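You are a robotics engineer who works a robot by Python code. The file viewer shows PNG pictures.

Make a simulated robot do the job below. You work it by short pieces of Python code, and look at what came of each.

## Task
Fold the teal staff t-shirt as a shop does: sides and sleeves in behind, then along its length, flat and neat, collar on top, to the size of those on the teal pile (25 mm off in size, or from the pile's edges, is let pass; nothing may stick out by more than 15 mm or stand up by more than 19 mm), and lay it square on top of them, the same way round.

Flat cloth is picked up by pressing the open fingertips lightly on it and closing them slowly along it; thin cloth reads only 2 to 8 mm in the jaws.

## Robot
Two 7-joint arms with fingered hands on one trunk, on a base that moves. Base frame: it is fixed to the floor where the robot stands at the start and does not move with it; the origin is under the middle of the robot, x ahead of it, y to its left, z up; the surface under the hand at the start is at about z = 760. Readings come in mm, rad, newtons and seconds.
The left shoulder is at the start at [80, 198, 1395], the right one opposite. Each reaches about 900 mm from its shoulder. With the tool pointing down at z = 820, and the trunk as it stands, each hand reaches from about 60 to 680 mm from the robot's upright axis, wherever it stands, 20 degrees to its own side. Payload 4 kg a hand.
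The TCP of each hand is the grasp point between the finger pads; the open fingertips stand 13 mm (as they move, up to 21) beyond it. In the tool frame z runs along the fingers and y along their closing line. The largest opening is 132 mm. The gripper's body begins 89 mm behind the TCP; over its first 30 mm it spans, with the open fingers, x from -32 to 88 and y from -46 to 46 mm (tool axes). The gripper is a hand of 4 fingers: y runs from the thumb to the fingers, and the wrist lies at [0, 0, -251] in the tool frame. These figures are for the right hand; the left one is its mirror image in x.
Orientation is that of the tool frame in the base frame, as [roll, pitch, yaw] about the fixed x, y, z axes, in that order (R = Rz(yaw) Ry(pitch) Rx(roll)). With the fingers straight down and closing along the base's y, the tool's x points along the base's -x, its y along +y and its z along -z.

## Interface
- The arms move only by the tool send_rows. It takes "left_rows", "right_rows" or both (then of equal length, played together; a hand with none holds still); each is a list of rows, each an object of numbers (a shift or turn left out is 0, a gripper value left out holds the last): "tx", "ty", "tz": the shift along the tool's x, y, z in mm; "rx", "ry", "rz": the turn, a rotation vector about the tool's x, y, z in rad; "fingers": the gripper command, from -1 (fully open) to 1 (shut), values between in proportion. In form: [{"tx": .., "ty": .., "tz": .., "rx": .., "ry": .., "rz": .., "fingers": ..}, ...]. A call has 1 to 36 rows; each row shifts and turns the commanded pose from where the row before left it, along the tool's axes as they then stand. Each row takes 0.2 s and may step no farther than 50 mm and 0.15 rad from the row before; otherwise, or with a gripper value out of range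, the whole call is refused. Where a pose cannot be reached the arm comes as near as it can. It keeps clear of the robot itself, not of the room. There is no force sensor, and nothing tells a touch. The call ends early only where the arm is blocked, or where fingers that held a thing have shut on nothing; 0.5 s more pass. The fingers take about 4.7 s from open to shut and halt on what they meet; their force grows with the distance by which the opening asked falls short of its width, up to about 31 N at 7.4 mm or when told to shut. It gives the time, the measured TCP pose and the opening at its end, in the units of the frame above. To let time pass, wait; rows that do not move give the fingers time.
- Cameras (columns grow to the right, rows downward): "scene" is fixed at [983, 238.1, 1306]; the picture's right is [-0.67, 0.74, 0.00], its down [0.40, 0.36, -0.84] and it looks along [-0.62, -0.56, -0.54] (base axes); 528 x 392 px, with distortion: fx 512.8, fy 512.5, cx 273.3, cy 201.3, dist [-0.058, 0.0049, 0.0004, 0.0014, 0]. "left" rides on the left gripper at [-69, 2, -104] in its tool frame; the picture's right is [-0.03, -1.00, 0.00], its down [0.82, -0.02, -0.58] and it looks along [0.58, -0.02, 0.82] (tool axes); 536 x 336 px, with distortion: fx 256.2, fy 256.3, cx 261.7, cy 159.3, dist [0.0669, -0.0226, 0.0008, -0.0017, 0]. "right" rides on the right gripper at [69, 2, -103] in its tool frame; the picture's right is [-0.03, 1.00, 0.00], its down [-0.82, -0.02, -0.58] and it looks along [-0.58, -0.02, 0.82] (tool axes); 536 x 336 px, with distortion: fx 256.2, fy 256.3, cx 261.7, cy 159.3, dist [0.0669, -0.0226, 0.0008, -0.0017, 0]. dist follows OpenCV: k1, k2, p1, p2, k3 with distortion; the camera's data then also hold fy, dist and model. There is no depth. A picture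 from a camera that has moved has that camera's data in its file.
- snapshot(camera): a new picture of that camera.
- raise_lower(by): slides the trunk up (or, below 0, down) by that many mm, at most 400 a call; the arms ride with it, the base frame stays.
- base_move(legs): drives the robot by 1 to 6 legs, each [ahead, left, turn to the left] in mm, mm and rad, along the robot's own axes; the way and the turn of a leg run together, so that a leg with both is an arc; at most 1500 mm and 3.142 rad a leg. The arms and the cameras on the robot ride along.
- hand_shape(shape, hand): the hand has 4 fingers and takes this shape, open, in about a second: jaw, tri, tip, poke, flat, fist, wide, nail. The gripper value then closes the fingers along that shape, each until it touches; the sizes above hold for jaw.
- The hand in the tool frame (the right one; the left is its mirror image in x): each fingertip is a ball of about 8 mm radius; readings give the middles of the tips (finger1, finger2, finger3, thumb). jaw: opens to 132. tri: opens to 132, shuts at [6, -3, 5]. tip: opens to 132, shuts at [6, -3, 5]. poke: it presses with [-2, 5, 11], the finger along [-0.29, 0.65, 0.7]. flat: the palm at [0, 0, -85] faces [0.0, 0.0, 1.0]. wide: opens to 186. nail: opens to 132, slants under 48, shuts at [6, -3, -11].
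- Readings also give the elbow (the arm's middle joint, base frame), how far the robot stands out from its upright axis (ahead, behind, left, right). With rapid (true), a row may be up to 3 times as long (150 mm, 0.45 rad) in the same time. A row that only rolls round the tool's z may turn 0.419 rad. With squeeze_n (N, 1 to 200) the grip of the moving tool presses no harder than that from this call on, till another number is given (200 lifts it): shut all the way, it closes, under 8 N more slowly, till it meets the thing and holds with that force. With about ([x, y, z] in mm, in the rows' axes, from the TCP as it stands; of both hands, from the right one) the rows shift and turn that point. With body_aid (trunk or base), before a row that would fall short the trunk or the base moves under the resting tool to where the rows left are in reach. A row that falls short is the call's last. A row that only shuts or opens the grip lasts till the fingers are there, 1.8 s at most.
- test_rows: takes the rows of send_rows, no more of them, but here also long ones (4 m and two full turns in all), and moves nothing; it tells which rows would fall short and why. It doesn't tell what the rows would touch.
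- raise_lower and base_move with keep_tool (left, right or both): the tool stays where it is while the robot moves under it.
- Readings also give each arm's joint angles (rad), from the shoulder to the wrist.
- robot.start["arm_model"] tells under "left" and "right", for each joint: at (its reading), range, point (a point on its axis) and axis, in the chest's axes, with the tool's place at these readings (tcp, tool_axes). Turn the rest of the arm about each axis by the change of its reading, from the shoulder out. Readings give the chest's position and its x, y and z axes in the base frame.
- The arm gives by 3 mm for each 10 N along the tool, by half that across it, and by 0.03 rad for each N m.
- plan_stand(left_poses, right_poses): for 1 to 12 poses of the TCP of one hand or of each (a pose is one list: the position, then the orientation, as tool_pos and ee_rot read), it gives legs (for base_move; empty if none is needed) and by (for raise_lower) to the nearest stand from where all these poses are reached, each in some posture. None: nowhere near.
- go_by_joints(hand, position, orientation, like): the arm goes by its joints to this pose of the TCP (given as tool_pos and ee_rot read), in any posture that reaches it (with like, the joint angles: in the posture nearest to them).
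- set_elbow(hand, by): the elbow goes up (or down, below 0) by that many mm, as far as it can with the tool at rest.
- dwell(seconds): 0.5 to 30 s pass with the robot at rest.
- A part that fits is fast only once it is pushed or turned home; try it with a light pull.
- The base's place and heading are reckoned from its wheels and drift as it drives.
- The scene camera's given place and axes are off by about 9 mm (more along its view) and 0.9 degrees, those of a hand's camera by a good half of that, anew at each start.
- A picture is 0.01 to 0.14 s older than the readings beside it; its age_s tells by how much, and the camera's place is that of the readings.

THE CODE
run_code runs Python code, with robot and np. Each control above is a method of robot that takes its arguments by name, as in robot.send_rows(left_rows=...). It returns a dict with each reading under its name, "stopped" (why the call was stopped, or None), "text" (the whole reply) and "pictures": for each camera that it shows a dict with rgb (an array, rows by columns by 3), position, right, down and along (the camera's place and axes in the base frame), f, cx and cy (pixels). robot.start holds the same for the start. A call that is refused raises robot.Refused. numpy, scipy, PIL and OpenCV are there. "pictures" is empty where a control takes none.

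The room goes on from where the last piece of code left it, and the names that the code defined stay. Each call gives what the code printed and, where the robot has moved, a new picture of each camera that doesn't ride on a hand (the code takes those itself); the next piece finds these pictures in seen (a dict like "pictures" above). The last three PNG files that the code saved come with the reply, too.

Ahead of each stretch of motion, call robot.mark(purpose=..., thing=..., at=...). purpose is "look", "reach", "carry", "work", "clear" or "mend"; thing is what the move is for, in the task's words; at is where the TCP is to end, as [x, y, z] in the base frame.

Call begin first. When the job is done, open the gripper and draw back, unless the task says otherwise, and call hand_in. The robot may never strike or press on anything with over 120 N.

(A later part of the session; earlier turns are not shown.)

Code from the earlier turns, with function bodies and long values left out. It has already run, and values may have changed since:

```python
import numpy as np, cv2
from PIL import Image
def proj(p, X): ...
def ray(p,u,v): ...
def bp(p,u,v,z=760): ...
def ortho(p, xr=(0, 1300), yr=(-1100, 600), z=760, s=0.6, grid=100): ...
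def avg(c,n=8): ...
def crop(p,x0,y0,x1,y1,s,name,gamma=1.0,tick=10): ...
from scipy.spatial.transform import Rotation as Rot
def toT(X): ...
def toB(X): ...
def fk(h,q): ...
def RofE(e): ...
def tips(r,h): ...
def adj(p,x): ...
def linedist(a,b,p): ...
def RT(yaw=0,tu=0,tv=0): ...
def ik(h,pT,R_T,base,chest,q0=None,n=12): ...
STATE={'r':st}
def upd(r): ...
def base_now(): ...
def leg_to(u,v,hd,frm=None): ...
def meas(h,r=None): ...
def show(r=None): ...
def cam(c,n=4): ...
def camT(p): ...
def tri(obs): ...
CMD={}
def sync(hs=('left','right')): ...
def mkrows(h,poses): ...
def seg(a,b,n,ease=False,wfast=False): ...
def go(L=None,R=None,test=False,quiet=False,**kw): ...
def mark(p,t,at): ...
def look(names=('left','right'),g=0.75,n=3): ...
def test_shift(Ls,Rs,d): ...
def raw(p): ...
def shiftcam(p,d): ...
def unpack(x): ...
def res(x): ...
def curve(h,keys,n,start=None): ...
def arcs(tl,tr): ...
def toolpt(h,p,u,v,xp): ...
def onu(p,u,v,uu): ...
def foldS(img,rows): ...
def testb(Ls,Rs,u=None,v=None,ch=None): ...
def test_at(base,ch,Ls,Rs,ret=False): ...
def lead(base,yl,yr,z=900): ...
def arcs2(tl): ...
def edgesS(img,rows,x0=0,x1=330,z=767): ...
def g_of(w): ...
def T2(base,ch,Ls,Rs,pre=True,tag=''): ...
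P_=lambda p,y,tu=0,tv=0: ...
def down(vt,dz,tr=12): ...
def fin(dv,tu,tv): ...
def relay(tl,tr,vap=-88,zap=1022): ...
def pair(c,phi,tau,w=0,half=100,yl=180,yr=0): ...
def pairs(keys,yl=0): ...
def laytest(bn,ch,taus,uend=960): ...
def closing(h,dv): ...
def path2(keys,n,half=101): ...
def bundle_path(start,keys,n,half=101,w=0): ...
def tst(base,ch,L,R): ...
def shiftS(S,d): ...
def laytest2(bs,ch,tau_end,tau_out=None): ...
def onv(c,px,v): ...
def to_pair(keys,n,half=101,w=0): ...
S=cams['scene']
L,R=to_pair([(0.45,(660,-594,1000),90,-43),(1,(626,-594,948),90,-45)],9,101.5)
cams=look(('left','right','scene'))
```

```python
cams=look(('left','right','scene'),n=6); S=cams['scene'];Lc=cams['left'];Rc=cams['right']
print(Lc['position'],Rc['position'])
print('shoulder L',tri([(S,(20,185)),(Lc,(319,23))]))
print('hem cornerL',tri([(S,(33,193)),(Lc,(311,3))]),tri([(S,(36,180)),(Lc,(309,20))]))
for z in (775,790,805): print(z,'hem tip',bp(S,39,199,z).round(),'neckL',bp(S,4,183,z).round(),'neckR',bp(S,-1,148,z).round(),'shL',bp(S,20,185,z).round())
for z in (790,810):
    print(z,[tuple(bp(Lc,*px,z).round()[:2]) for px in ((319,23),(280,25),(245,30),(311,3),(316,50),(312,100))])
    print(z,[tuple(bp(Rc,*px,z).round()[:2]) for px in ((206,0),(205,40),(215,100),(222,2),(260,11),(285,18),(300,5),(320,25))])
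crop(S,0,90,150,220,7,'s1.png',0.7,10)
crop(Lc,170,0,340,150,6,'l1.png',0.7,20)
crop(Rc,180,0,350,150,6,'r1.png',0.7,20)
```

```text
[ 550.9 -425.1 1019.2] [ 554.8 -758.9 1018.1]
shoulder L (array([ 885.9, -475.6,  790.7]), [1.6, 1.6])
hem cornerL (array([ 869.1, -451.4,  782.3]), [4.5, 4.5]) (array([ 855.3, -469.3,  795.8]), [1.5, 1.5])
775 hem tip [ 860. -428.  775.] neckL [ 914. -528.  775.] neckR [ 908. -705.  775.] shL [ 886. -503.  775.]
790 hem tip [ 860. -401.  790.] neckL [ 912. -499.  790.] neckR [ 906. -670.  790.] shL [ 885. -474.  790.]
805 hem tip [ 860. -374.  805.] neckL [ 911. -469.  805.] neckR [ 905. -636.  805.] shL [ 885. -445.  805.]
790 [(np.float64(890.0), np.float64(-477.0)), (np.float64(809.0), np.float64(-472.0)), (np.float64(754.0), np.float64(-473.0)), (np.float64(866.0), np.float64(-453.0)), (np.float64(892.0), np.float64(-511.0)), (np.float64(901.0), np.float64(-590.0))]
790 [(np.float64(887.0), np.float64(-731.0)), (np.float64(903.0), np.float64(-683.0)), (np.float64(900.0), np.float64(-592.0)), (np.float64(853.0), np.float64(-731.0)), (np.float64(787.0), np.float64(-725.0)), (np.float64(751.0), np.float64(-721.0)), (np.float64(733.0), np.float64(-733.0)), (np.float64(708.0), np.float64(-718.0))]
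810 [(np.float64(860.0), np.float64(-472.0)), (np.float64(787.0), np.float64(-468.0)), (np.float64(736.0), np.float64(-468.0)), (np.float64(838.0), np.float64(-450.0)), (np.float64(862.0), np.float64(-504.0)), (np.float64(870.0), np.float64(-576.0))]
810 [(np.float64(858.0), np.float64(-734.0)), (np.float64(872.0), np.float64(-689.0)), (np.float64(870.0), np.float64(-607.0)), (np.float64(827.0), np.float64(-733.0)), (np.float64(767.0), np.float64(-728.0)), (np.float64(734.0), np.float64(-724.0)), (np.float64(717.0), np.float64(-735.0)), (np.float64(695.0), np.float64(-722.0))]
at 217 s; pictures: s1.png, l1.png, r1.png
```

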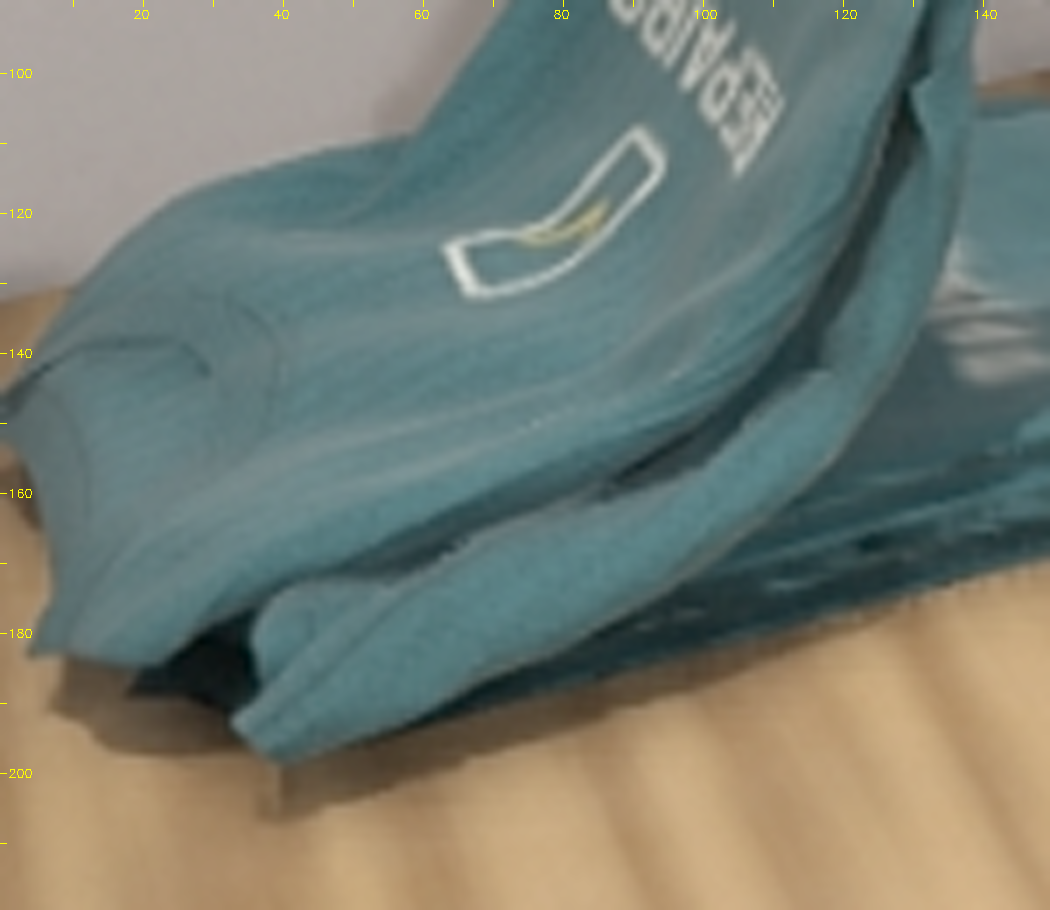

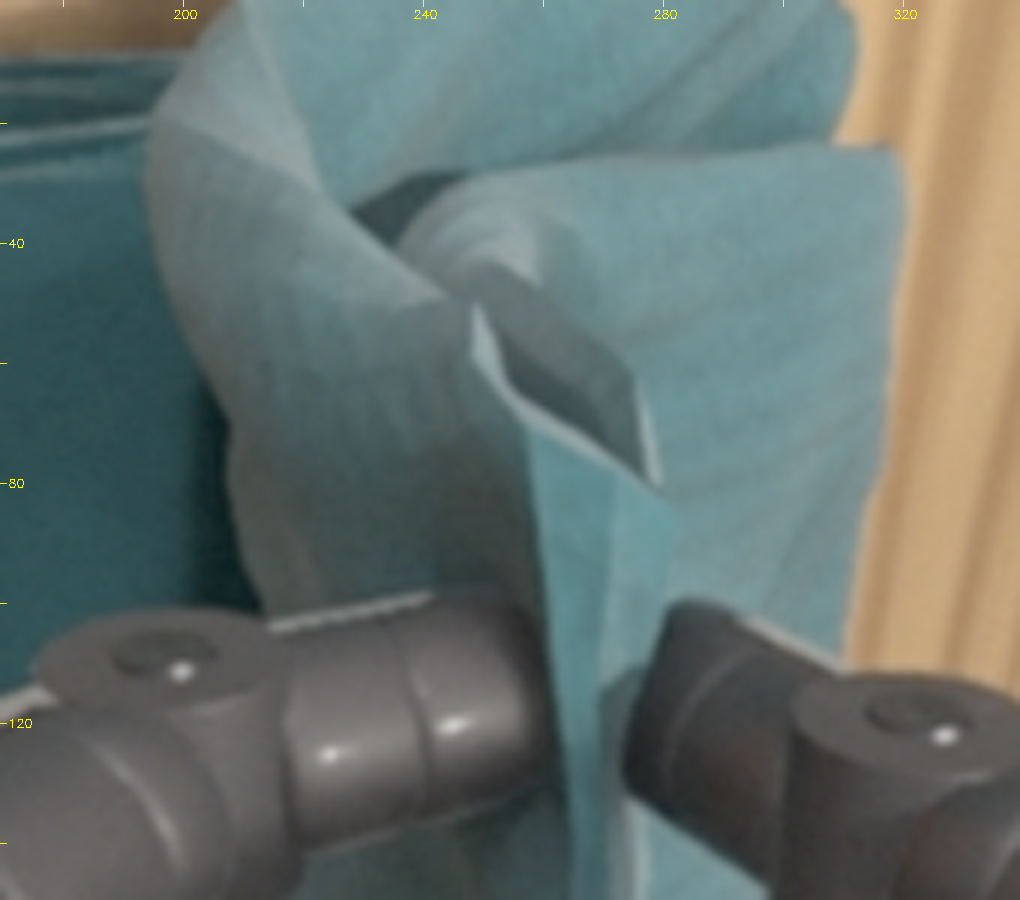

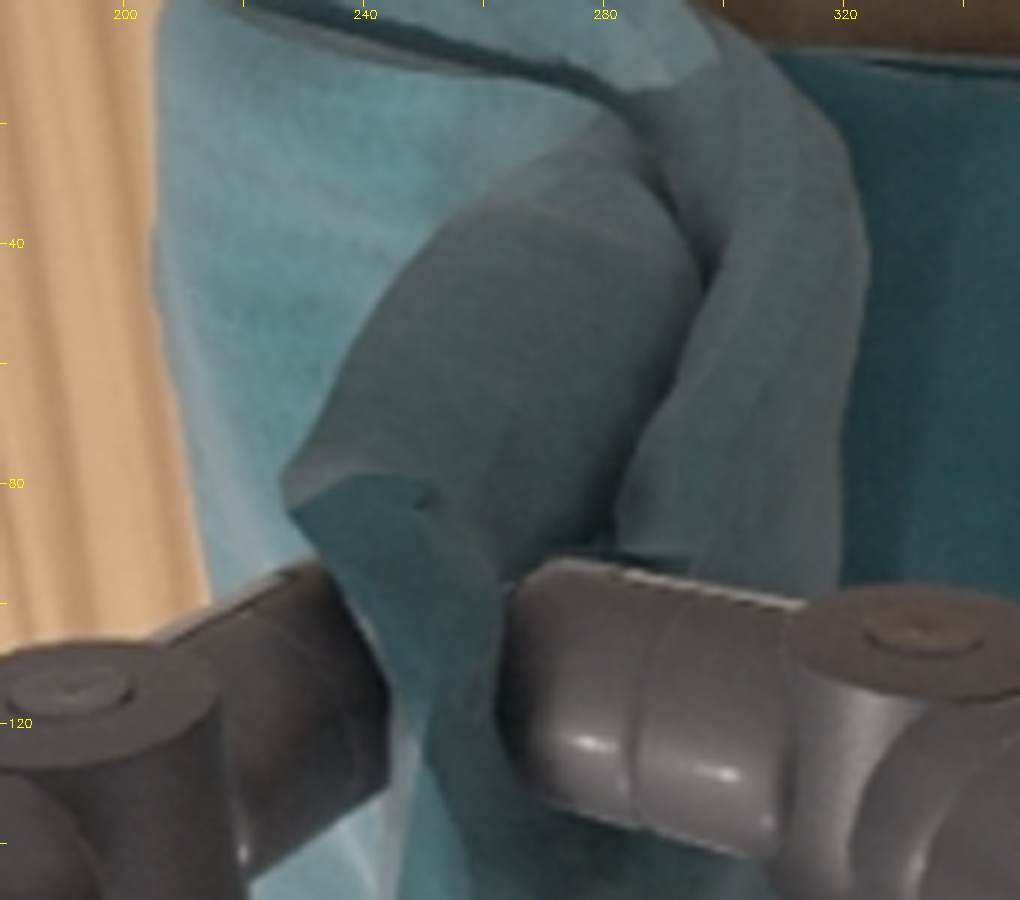

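```python
import os,time,glob
print(os.getcwd())
for f in sorted(glob.glob('*.png'),key=os.path.getmtime): print(f,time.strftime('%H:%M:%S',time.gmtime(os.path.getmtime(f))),Image.open(f).size)
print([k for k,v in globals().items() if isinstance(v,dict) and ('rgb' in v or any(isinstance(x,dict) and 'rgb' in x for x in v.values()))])
```

```text
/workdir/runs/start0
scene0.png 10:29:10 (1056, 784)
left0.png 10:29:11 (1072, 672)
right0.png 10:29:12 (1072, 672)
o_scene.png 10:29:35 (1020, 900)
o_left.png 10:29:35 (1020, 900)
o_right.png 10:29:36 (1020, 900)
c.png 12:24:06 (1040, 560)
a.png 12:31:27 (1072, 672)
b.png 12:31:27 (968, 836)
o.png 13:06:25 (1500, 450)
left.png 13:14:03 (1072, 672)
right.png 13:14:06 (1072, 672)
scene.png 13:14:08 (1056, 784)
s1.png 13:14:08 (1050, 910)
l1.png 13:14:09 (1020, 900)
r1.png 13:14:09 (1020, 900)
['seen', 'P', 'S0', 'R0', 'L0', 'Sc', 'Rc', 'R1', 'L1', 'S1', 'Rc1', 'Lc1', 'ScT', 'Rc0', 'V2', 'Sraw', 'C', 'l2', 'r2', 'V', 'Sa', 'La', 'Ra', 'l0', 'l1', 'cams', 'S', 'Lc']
at 217 s; pictures: none, as the robot has not moved
```

```python
ims=[];names=[]
for k in ['P','S0','R0','L0','Sc','R1','L1','S1','Rc1','Lc1','Rc0','V2','Sraw','C','l2','r2','V','Sa','La','Ra','l0','l1']:
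    v=globals()[k]
    items=[(k,v)] if 'rgb' in v else [(k+'.'+str(j),x) for j,x in v.items() if isinstance(x,dict) and 'rgb' in x]
    for nm,x in items:
        im=cv2.resize((255*(x['rgb']/255.)**0.7).astype(np.uint8),(320,220)); cv2.putText(im,nm,(4,14),0,0.5,(255,255,0),1); ims.append(im)
while len(ims)%5: ims.append(np.zeros_like(ims[0]))
Image.fromarray(np.vstack([np.hstack(ims[i:i+5]) for i in range(0,len(ims),5)])).save('sheet.png')
```

```text
at 217 s; pictures: sheet.png
```

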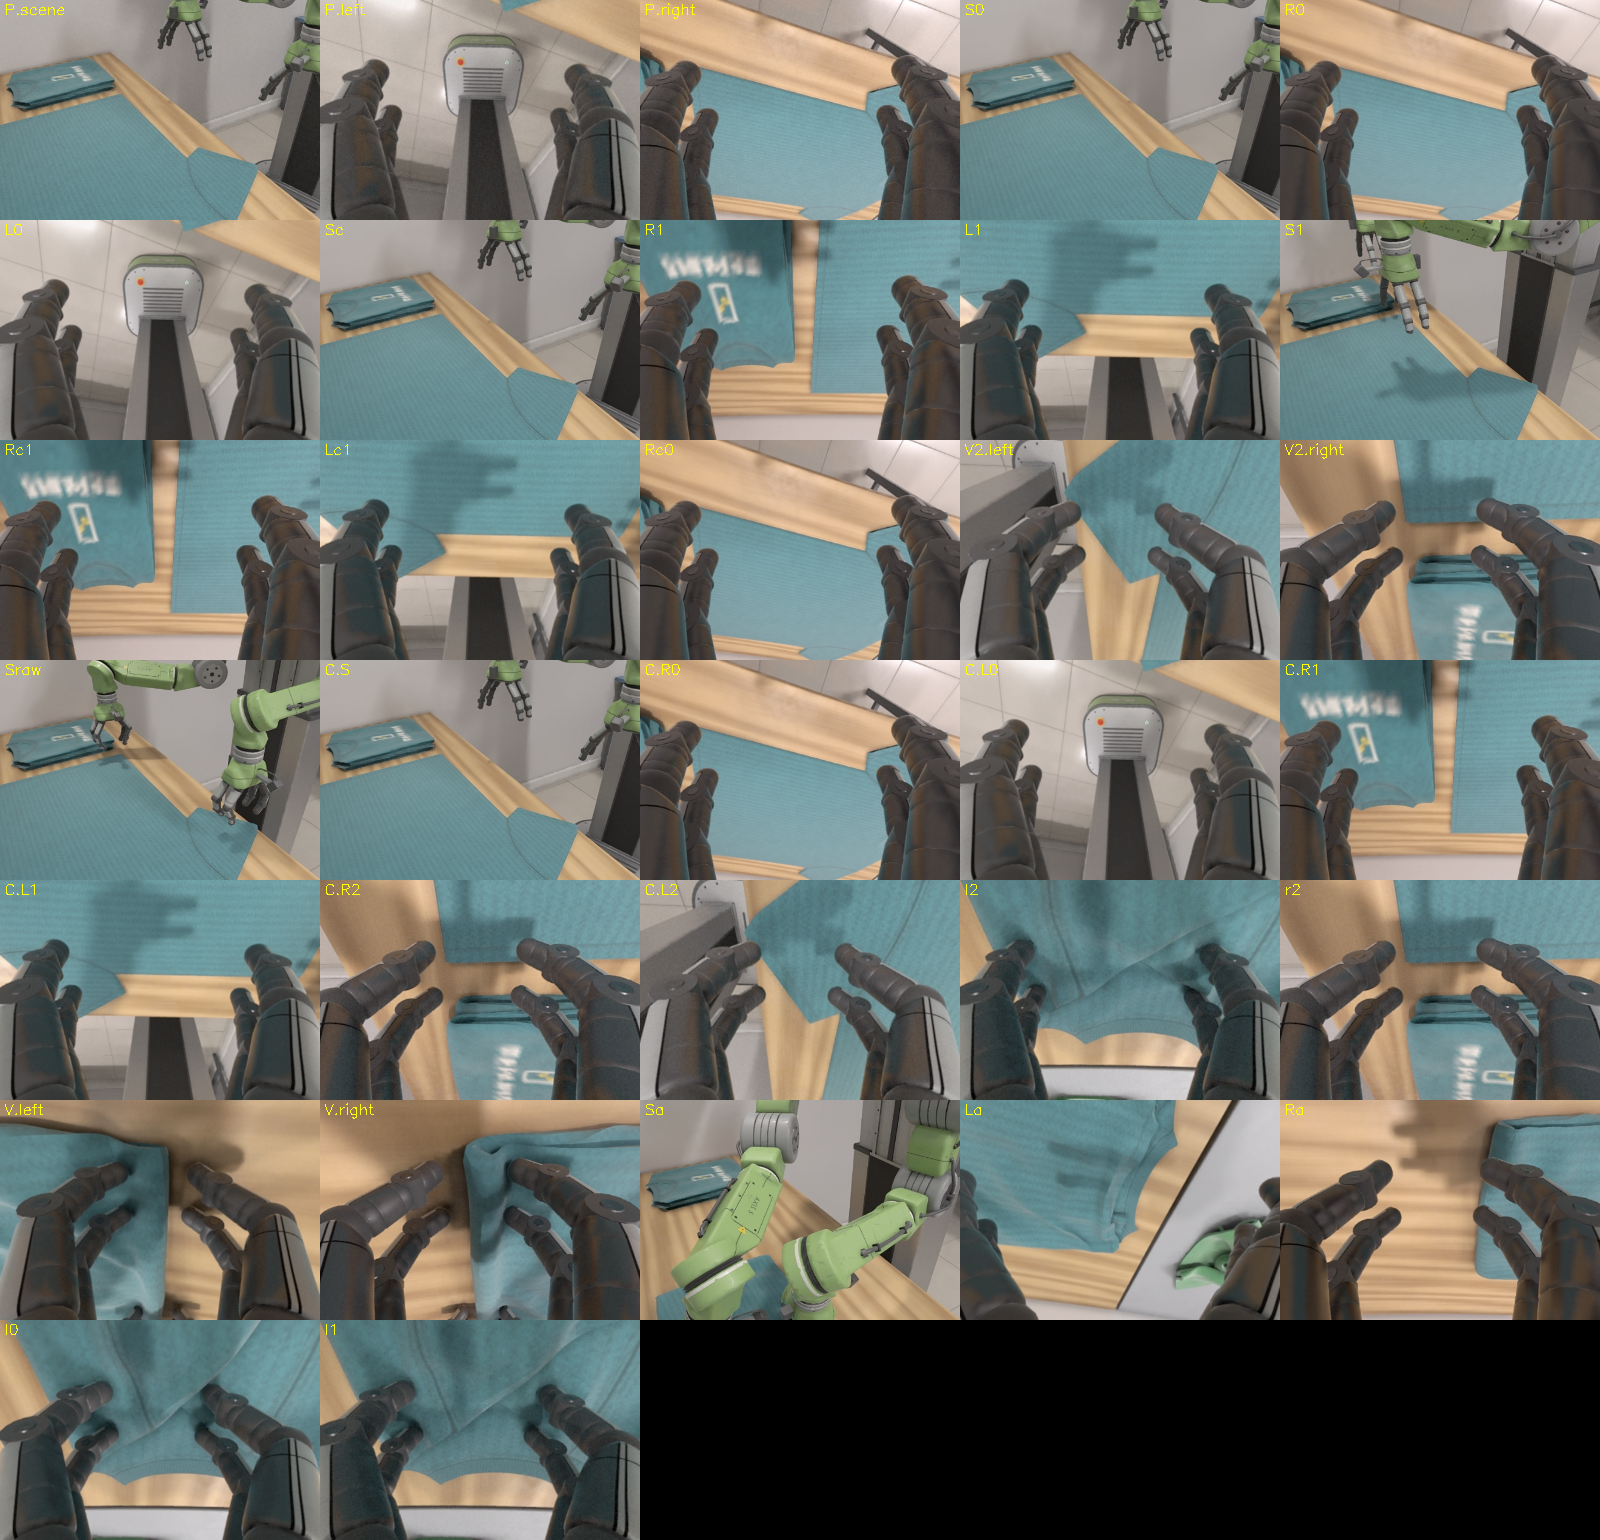

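View /workdir/runs/start0/b.png

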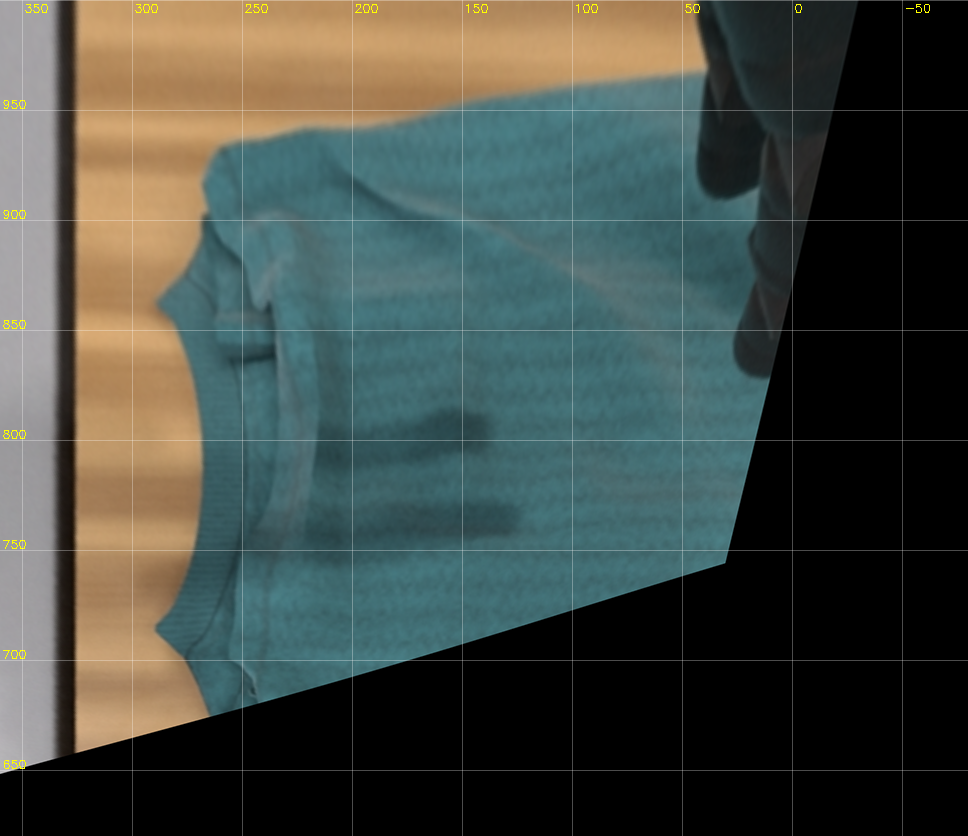

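```python
b=base_now()
def chain(stages,verbose=True):
    "stages: list of (base,chest,keys,n); tested in one go, relative to the present stand"
    c0=STATE['r']['chest position'][2]; b=base_now()
    Lall=[];Rall=[];idx=[]
    cl,cr=CMD['left'],CMD['right']
    for si,(bs,ch,keys,n,half) in enumerate(stages):
        Rz=Rot.from_euler('z',np.radians(b[2]-bs[2])).as_matrix()
        f=lambda s:(Rz@(np.array(s[0],float)-[bs[0],bs[1],ch])+[b[0],b[1],c0],Rz@s[1],s[2])
        Lk=[];Rk=[]
        for t,c,phi,tau in keys:
            l,r_=pair(c,phi,tau,0,half,0,0); Lk.append((t,*f(l)));Rk.append((t,*f(r_)))
        L=curve('left',Lk,n,cl);R=curve('right',Rk,n,cr); cl,cr=L[-1],R[-1]
        Lall+=L;Rall+=R;idx.append(len(Lall))
    t=robot.test_rows(left_rows=mkrows('left',Lall),right_rows=mkrows('right',Rall))['text']
    o=[l[:170] for l in t.split('\n') if 'fingertips' not in l]
    if verbose: print(idx,o)
    return o
lift=((b[0],b[1],b[2]),1419,[(0.3,(690,-594,1020),90,-40),(0.6,(750,-594,1090),90,-32),(1,(740,-560,1160),90,-25)],6,101.5)
for bu in (-50,20,80):
  for ch in (1419,1300):
    print(bu,ch,end=' ')
    chain([lift,((bu,-170,0),1419,[(0.5,(450,-170,1130),90,-25),(1,(345,-170,1000),90,-15)],8,101.5),
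       ((bu,-170,0),ch,[(0.3,(345,-170,850),90,0),(0.6,(420,-170,815),90,15),(1,(520,-170,805),90,30)],12,101.5)])
```

```text
-50 1419 [6, 14, 26] ['left hand would fall short: row 24, 25, 26 (row 24: the arm is stretched; short by 16.0 mm and 0.035 rad; the last pose is in reach with the trunk moved by -200.0 mm; wit', 'right hand would fall short: row 24, 25, 26 (row 24: the arm is stretched; short by 17.0 mm and 0.052 rad; the last pose is in reach with the trunk moved by -250.0 mm; wi']
-50 1300 [6, 14, 26] ['left hand would fall short: row 26 (row 26: the arm is stretched; short by 20.0 mm and 0.052 rad; the last pose is in reach with the trunk moved by -100.0 mm; with body_a', 'right hand would fall short: row 26 (row 26: the arm is stretched; short by 20.0 mm and 0.052 rad; the last pose is in reach with the trunk moved by -100.0 mm; with body_']
20 1419 [6, 14, 26] ['left hand would fall short: row 26 (row 26: the arm is stretched; short by 20.0 mm and 0.052 rad; the last pose is in reach with the trunk moved by -150.0 mm; with body_a', 'right hand would fall short: row 26 (row 26: the arm is stretched; short by 20.0 mm and 0.052 rad; the last pose is in reach with the trunk moved by -50.0 mm; with body_a']
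20 1300 [6, 14, 26] ['every row is in reach']
80 1419 [6, 14, 26] ['every row is in reach']
80 1300 [6, 14, 26] ['every row is in reach']
at 217 s; pictures: scene
```

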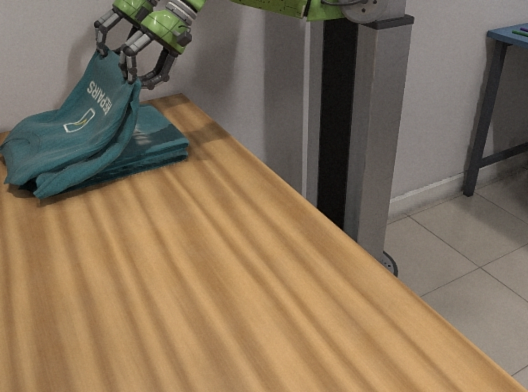

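```python
pre=[lift,((40,-170,0),1419,[(0.5,(450,-170,1130),90,-25),(1,(345,-170,1000),90,-15)],4,101.5)]
for bu,ch in ((0,1300),(-60,1250),(40,1300),(0,1200)):
    print('clamp',bu,ch,end=' ')
    chain(pre+[((bu,-170,0),ch,[(0.4,(350,-170,800),90,-60),(0.6,(395,-170,762),90,-60),(1,(480,-170,1000),90,-20)],10,100)])
for bs in ((420,-480),(400,-520),(360,-520)):
  for ch in (1300,1200,1120):
    for te in (35,50):
        print('lay',bs,ch,te,end=' ')
        o=chain(pre+[((bs[0],bs[1],0),ch,[(0.3,(760,-594,900),90,te*0.7),(0.6,(820,-594,812),90,te),(1,(900,-594,825),90,te)],10,100)],False); print([x[:90] for x in o])
```

```text
clamp 0 1300 [6, 10, 20] ['every row is in reach']
clamp -60 1250 [6, 10, 20] ['every row is in reach']
clamp 40 1300 [6, 10, 20] ['every row is in reach']
clamp 0 1200 [6, 10, 20] ['left hand would fall short: row 20 (row 20: joint 3, 6 at its end (1 is at the shoulder); short by 13.0 mm and 0.017 rad; no clear posture reaches the last pose from here', 'right hand would fall short: row 20 (row 20: joint 3, 6 at its end (1 is at the shoulder); short by 13.0 mm and 0.017 rad; no clear posture reaches the last pose from her']
lay (420, -480) 1300 35 ['right hand would fall short: row 13, 14 (row 13: joint 3, 6 at its end (1 is at the should']
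lay (420, -480) 1300 50 ['left hand would fall short: row 13, 14, 17, 18, 19, 20 (row 13: joint 3, 6 at its end (1 i', 'right hand would fall short: row 12, 13, 14, 15, 16, 17, 18, 19, 20 (row 12: joint 3, 6 at']
lay (420, -480) 1200 35 ['left hand would fall short: row 12, 13, 14, 15, 16, 17, 18, 19, 20 (row 12: joint 3, 6 at ', 'right hand would fall short: row 12, 13, 14, 15, 16, 17, 18, 19, 20 (row 12: joint 2, 6 at']
lay (420, -480) 1200 50 ['left hand would fall short: row 12, 13, 14, 15, 16, 17, 18, 19, 20 (row 12: joint 3, 6 at ', 'right hand would fall short: row 12, 13, 14, 15, 16, 17, 18, 19, 20 (row 12: joint 2, 3, 6']
lay (420, -480) 1120 35 ['left hand would fall short: row 11, 12, 13, 14, 15, 16, 17, 18, 19, 20 (row 11: joint 3, 6', 'right hand would fall short: row 11, 12, 13, 14, 15, 16, 17, 18, 19, 20 (row 11: joint 2, ']
lay (420, -480) 1120 50 ['left hand would fall short: row 11, 12, 13, 14, 15, 16, 17, 18, 19, 20 (row 11: joint 3, 6', 'right hand would fall short: row 11, 12, 13, 14, 15, 16, 17, 18, 19, 20 (row 11: joint 2, ']
lay (400, -520) 1300 35 ['left hand would fall short: row 13 (row 13: joint 3, 6 at its end (1 is at the shoulder); ', 'right hand would fall short: row 13, 14 (row 13: joint 3, 6 at its end (1 is at the should']
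lay (400, -520) 1300 50 ['left hand would fall short: row 12, 13, 14, 17, 18, 19, 20 (row 12: joint 3, 6 at its end ', 'right hand would fall short: row 12, 13, 14, 15, 16, 18, 19, 20 (row 12: joint 3, 6 at its']
lay (400, -520) 1200 35 ['left hand would fall short: row 12, 13, 14, 15, 16, 17, 18, 19, 20 (row 12: joint 3, 6 at ', 'right hand would fall short: row 12, 13, 14, 15, 16, 17, 18, 19, 20 (row 12: joint 2, 3, 6']
lay (400, -520) 1200 50 ['left hand would fall short: row 12, 13, 14, 15, 16, 17, 18, 19, 20 (row 12: joint 3, 6 at ', 'right hand would fall short: row 12, 13, 14, 15, 16, 17, 18, 19, 20 (row 12: joint 3, 6 at']
lay (400, -520) 1120 35 ['left hand would fall short: row 11, 12, 13, 14, 15, 16, 17, 18, 19, 20 (row 11: joint 3, 6', 'right hand would fall short: row 11, 12, 13, 14, 15, 16, 17, 18, 19, 20 (row 11: joint 2, ']
lay (400, -520) 1120 50 ['left hand would fall short: row 11, 12, 13, 14, 15, 16, 17, 18, 19, 20 (row 11: joint 3, 6', 'right hand would fall short: row 11, 12, 13, 14, 15, 16, 17, 18, 19, 20 (row 11: joint 2, ']
lay (360, -520) 1300 35 ['left hand would fall short: row 19, 20 (row 19: the arm is stretched; short by 21.0 mm and', 'right hand would fall short: row 13, 20 (row 13: joint 3, 6 at its end (1 is at the should']
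lay (360, -520) 1300 50 ['left hand would fall short: row 13, 14, 16, 17, 18, 19, 20 (row 13: joint 4, 6 at its end ', 'right hand would fall short: row 12, 13, 14, 15, 16, 17, 18, 19, 20 (row 12: joint 3, 6 at']
lay (360, -520) 1200 35 ['left hand would fall short: row 12, 13, 14, 15, 16, 17, 18, 19, 20 (row 12: joint 3, 6 at ', 'right hand would fall short: row 12, 13, 14, 15, 16, 17, 18, 19, 20 (row 12: joint 3, 6 at']
lay (360, -520) 1200 50 ['left hand would fall short: row 12, 13, 14, 15, 16, 17, 18, 19, 20 (row 12: joint 3, 6 at ', 'right hand would fall short: row 12, 13, 14, 15, 16, 17, 18, 19, 20 (row 12: joint 3, 6 at']
lay (360, -520) 1120 35 ['left hand would fall short: row 11, 12, 13, 14, 15, 16, 17, 18, 19, 20 (row 11: joint 3, 6', 'right hand would fall short: row 11, 12, 13, 14, 15, 16, 17, 18, 19, 20 (row 11: joint 3, ']
lay (360, -520) 1120 50 ['left hand would fall short: row 11, 12, 13, 14, 15, 16, 17, 18, 19, 20 (row 11: joint 3, 6', 'right hand would fall short: row 11, 12, 13, 14, 15, 16, 17, 18, 19, 20 (row 11: joint 3, ']
at 217 s; pictures: scene
```

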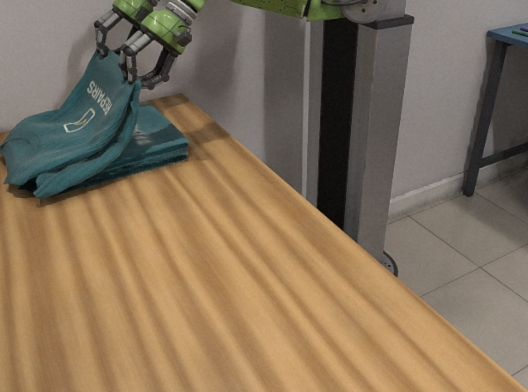

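```python
pre2=pre+[((40,-170,0),1419,[(1,(440,-170,960),90,-5)],2,100)]
for bs in ((420,-490),(380,-520)):
  for ch in (1419,1360):
    for te in (30,38,45):
        print('lay',bs,ch,te,end=' ')
        o=chain(pre2+[((bs[0],bs[1],0),ch,[(0.3,(770,-594,900),90,te*0.4),(0.65,(825,-594,812),90,te),(1,(890,-594,825),90,te)],10,100)],False); print([x[:100] for x in o])
```

```text
lay (420, -490) 1419 30 ['left hand would fall short: row 21, 22 (row 21: the arm is stretched; short by 10.0 mm and 0.0 rad; ']
lay (420, -490) 1419 38 ['left hand would fall short: row 19, 20, 21, 22 (row 19: the arm is stretched; short by 10.0 mm and 0', 'right hand would fall short: row 21, 22 (row 21: the arm is stretched; short by 15.0 mm and 0.0 rad;']
lay (420, -490) 1419 45 ['left hand would fall short: row 18, 19, 20, 21, 22 (row 18: the arm is stretched; short by 7.0 mm an', 'right hand would fall short: row 19, 20, 21, 22 (row 19: the arm is stretched; short by 9.0 mm and 0']
lay (420, -490) 1360 30 ['every row is in reach']
lay (420, -490) 1360 38 ['left hand would fall short: row 21, 22 (row 21: the arm is stretched; short by 9.0 mm and 0.0 rad; t']
lay (420, -490) 1360 45 ['left hand would fall short: row 19, 20, 21, 22 (row 19: the arm is stretched; short by 7.0 mm and 0.', 'right hand would fall short: row 21, 22 (row 21: the arm is stretched; short by 8.0 mm and 0.0 rad; ']
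lay (380, -520) 1419 30 ['left hand would fall short: row 20, 21, 22 (row 20: the arm is stretched; short by 20.0 mm and 0.0 r', 'right hand would fall short: row 21, 22 (row 21: the arm is stretched; short by 10.0 mm and 0.0 rad;']
lay (380, -520) 1419 38 ['left hand would fall short: row 18, 19, 20, 21, 22 (row 18: the arm is stretched; short by 4.0 mm an', 'right hand would fall short: row 19, 20, 21, 22 (row 19: the arm is stretched; short by 10.0 mm and ']
lay (380, -520) 1419 45 ['left hand would fall short: row 18, 19, 20, 21, 22 (row 18: the arm is stretched; short by 18.0 mm a', 'right hand would fall short: row 18, 19, 20, 21, 22 (row 18: the arm is stretched; short by 8.0 mm a']
lay (380, -520) 1360 30 ['left hand would fall short: row 22 (row 22: the arm is stretched; short by 17.0 mm and 0.0 rad; the ']
lay (380, -520) 1360 38 ['left hand would fall short: row 19, 20, 21, 22 (row 19: the arm is stretched; short by 4.0 mm and 0.', 'right hand would fall short: row 21, 22 (row 21: the arm is stretched; short by 14.0 mm and 0.0 rad;']
lay (380, -520) 1360 45 ['left hand would fall short: row 19, 20, 21, 22 (row 19: the arm is stretched; short by 19.0 mm and 0', 'right hand would fall short: row 19, 20, 21, 22 (row 19: the arm is stretched; short by 7.0 mm and 0']
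at 217 s; pictures: scene
```

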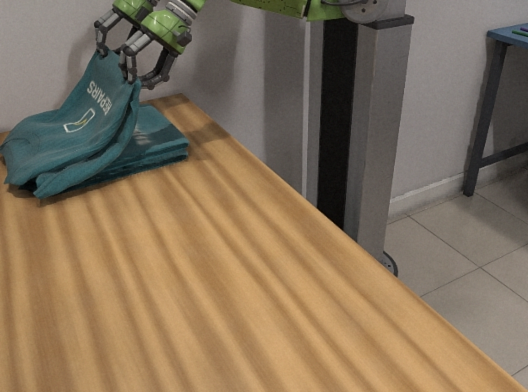

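```python
for bu in (100,120,140):
  for ch in (1340,1290):
    dz=ch-1419
    print(bu,ch,end=' ')
    o=chain([lift,((bu,-170,0),1419,[(0.5,(520,-170,1145),90,-35),(1,(352,-170,1070),90,-35)],8,101.5),
       ((bu,-170,0),ch,[(0.3,(352,-170,860),90,-15),(0.45,(390,-170,812),90,-3),(0.7,(520,-170,800),90,15),(1,(660,-170,790),90,24)],20,101.5)],False); print([x[:110] for x in o])
```

```text
100 1340 ['left hand would fall short: row 34 (row 34: the arm is stretched; short by 17.0 mm and 0.017 rad; the last pos', 'right hand would fall short: row 34 (row 34: the arm is stretched; short by 17.0 mm and 0.017 rad; the last po']
100 1290 ['every row is in reach']
120 1340 ['every row is in reach']
120 1290 ['every row is in reach']
140 1340 ['every row is in reach']
140 1290 ['every row is in reach']
at 217 s; pictures: scene
```

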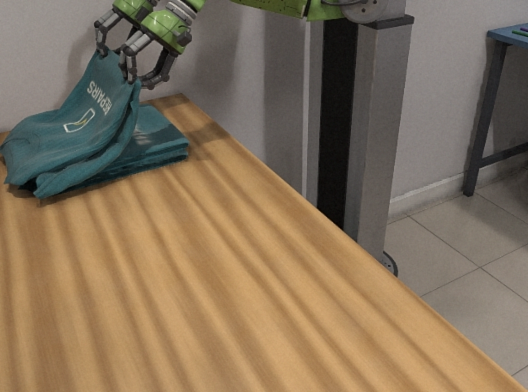

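```python
mark('mend','teal t-shirt: hem half has spread too wide, back to the free table',(655,-170,790))
L,R=to_pair([(0.3,(690,-594,1020),90,-42),(0.6,(750,-594,1090),90,-38),(0.82,(750,-585,1150),90,-35),(1,(700,-560,1170),90,-35)],18,101.5)
t=go(L,R,test=True)
if 'every row' in t['text']:
    r=go(L,R)
    cams=look(('left','right','scene')); crop(cams['scene'],0,20,200,220,5,'scene.png',0.7,10)
```

```text
every row is in reach
left fingertips at the last pose, as now bent (base frame): [[532.0, -627.0, 1166.0], [521.0, -661.0, 1164.0], [534.0, -666.0, 1174.0], [545.0, -632.0, 1175.0]]
right fingertips at the last pose, as now bent (base frame): [[462.0, -856.0, 1167.0], [471.0, -821.0, 1165.0], [485.0, -825.0, 1175.0], [475.0, -861.0, 1175.0]]
t 221.2 stopped None base [ 146.8 -528.6   -0.5] chest 1420.8
  left [ 700.1 -458.5 1170.8] z [ 57.   0. -82.] y [-82.  -0. -57.] w 13.9 tips [[-17.8, 7.0, 1.6], [17.7, 10.1, 1.9], [18.1, -8.3, 2.2], [-16.7, -9.3, 2.4]] q [-0.365, -0.077, 0.857, 1.696, 1.984, 2.431, -0.693]
  right [ 700.4 -661.4 1171.1] z [ 57.   0. -82.] y [-82.   0. -57.] w 16.0 tips [[17.9, 5.7, 1.6], [-18.3, 9.2, 2.5], [-18.1, -8.8, 1.3], [18.4, -9.4, 1.8]] q [-0.206, -0.45, 1.386, 1.374, 2.309, 2.112, -0.574]
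   err left [ 0.1 -0.   0.8] [0.1 0.1 0.1]
   err right [0.4 0.1 1.1] [ 0.3  0.1 -0. ]
at 223 s; pictures: scene, left.png, right.png, scene.png
```

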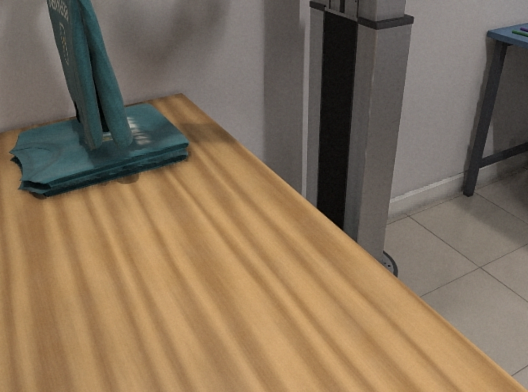

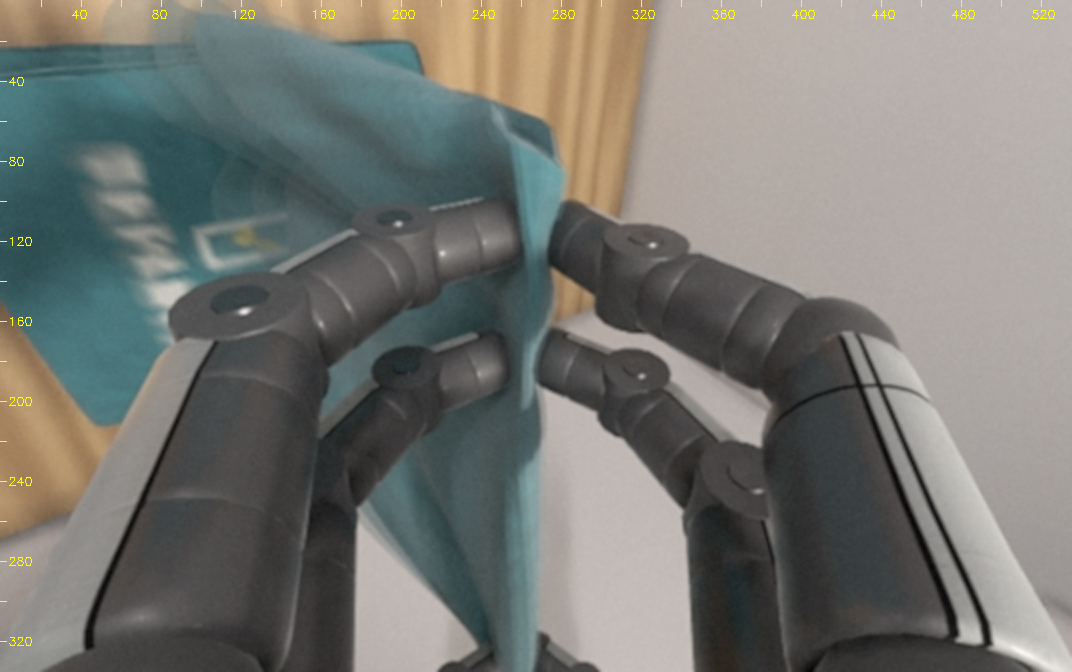

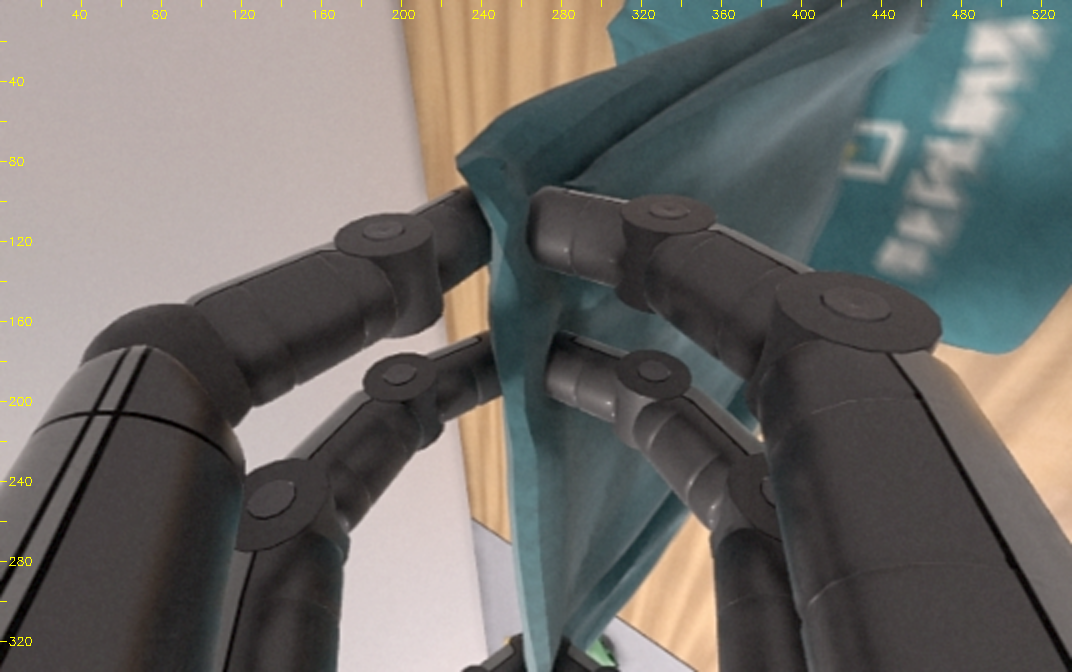

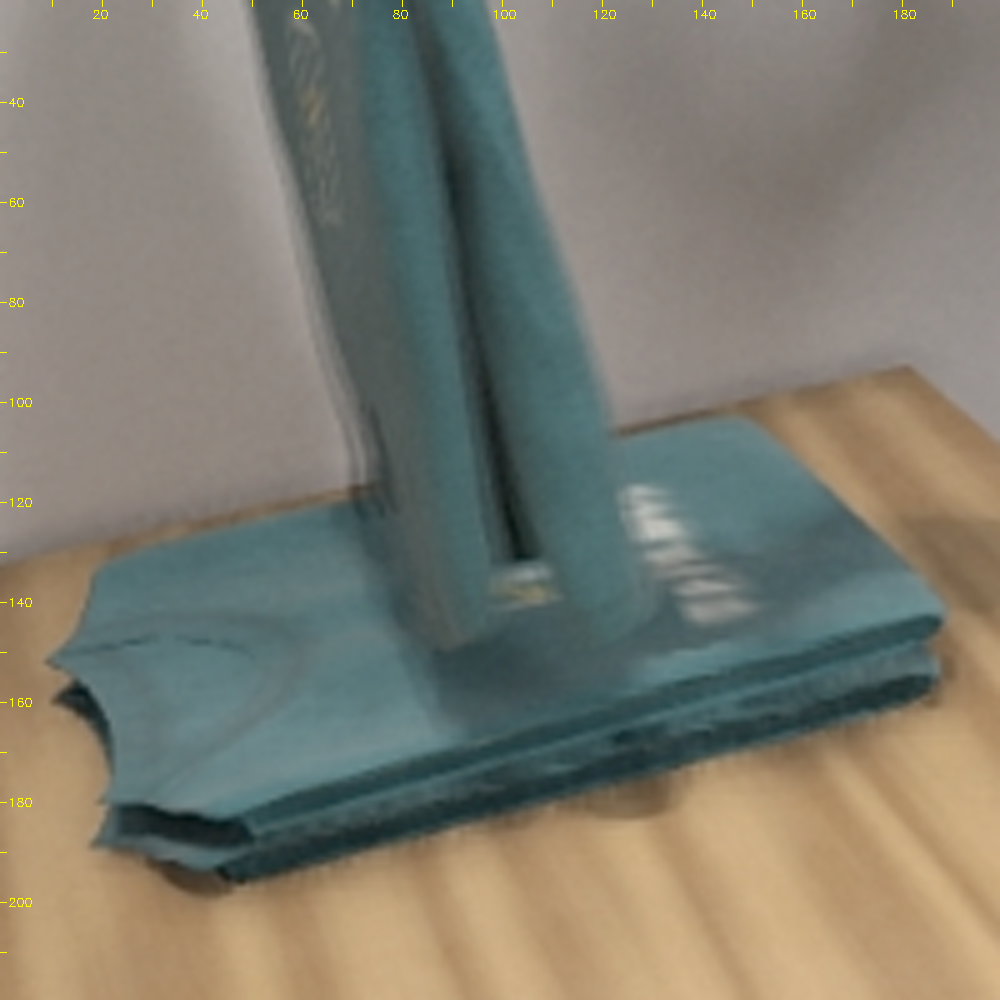

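```python
cams=look(('left','right','scene'),n=2); crop(cams['scene'],0,20,200,220,5,'scene.png',0.7,10)
```

```text
at 224 s; pictures: left.png, right.png, scene.png
```

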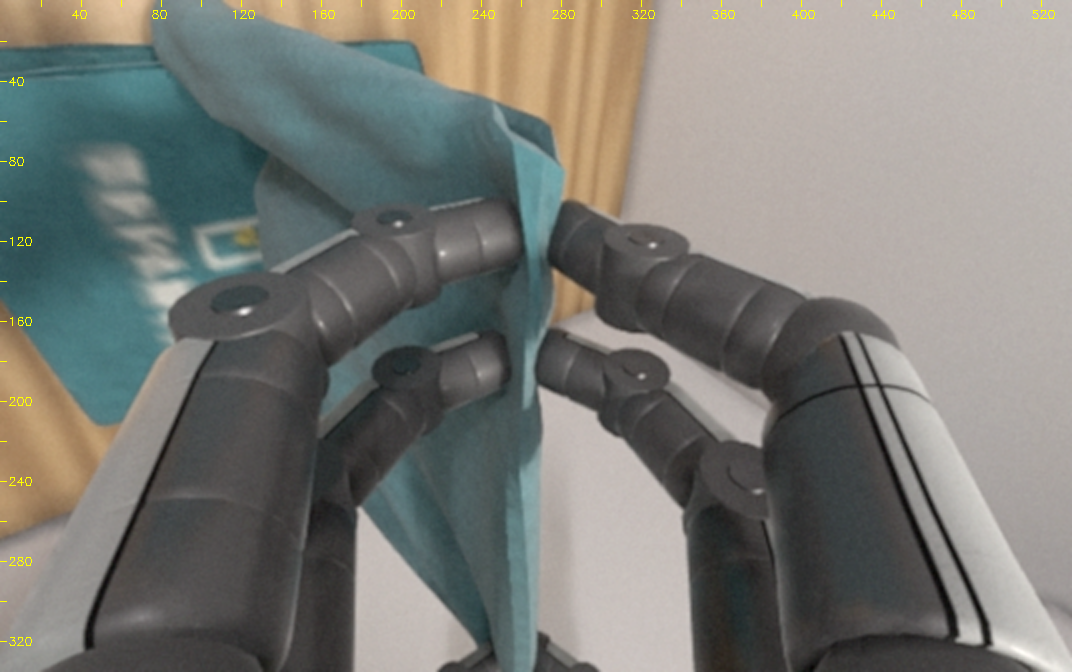

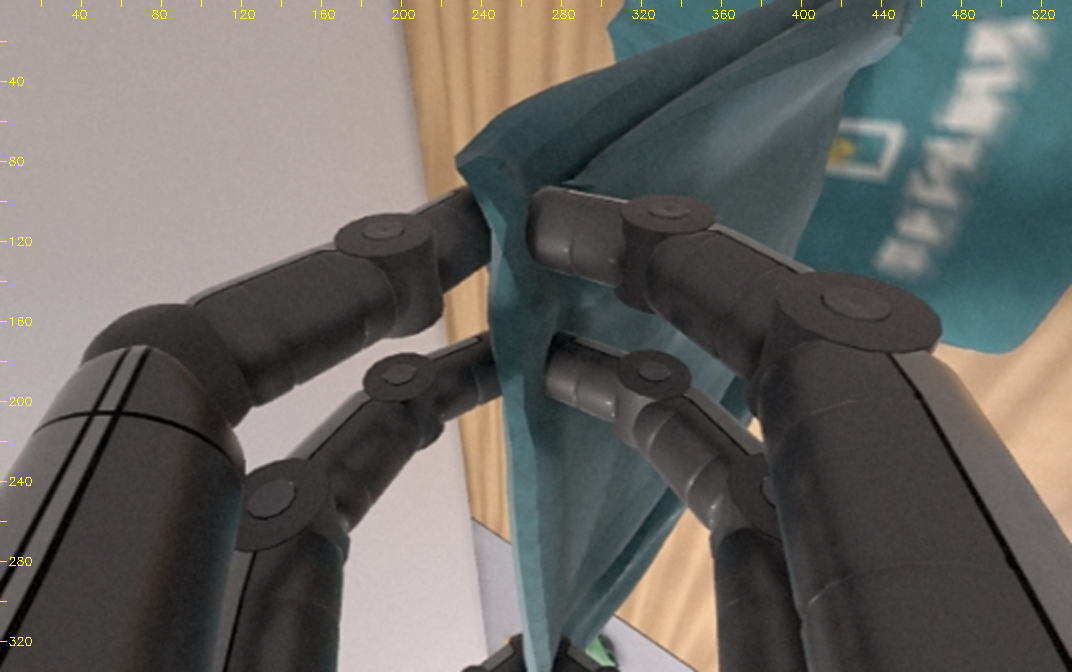

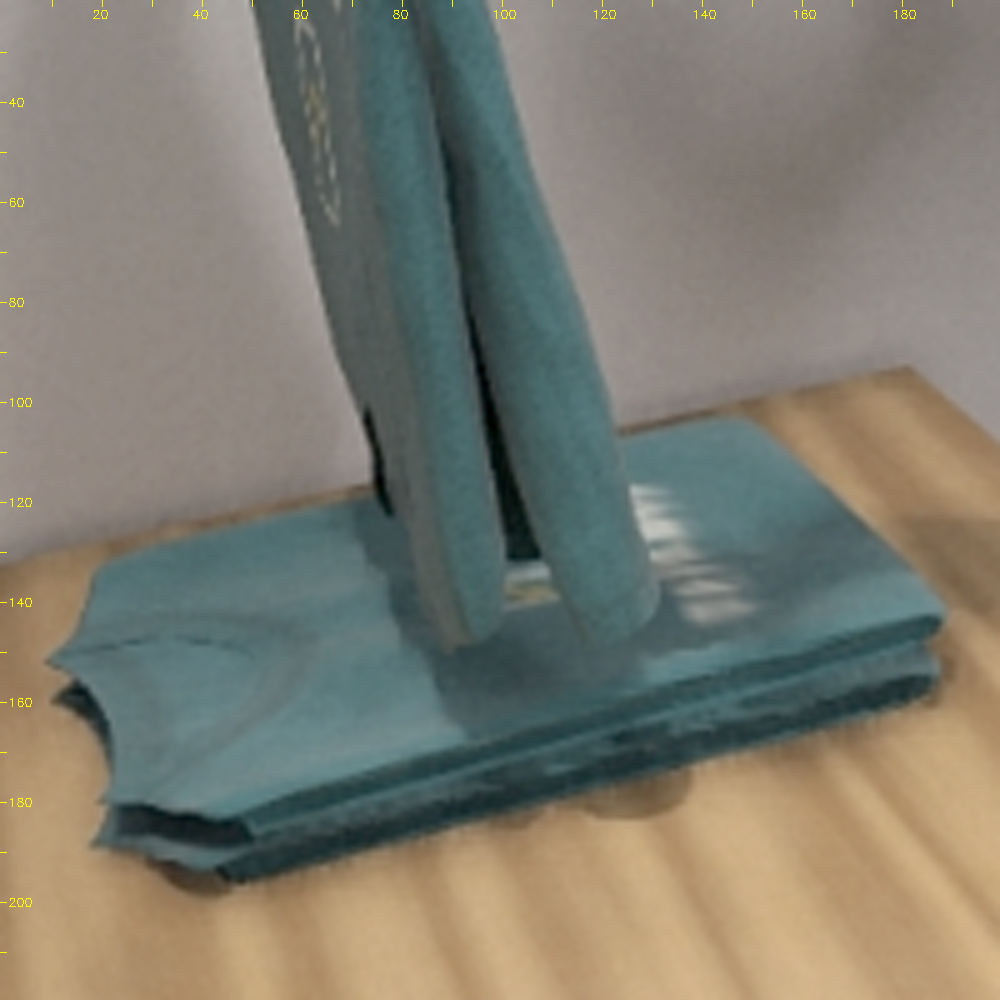

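```python
def bmove(u,v,hd=0):
    r=upd(robot.base_move(legs=[leg_to(u,v,hd)]))
    ws={h:CMD[h][2] for h in CMD}; sync(); show()
    if r['stopped']: print('STOPPED',r['text'][:500])
    return r
r=bmove(118,-175)
cams=look(('left','right','scene'),n=2)
```

```text
t 227.3 stopped None base [ 121.6 -187.8   -1. ] chest 1420.8
  left [ 673.9 -116.4 1171.3] z [ 57.  -0. -82.] y [-82.   0. -57.] w 13.9 tips [[-17.8, 7.0, 1.6], [17.7, 10.1, 1.9], [18.1, -8.3, 2.2], [-16.7, -9.3, 2.4]] q [-0.363, -0.079, 0.862, 1.695, 1.983, 2.435, -0.696]
  right [ 673.5 -319.5 1171.5] z [ 57.   0. -82.] y [-82.   0. -57.] w 16.0 tips [[17.9, 5.7, 1.6], [-18.3, 9.2, 2.5], [-18.1, -8.8, 1.3], [18.4, -9.4, 1.8]] q [-0.206, -0.452, 1.388, 1.375, 2.307, 2.114, -0.576]
at 229 s; pictures: scene, left.png, right.png, scene.png
```

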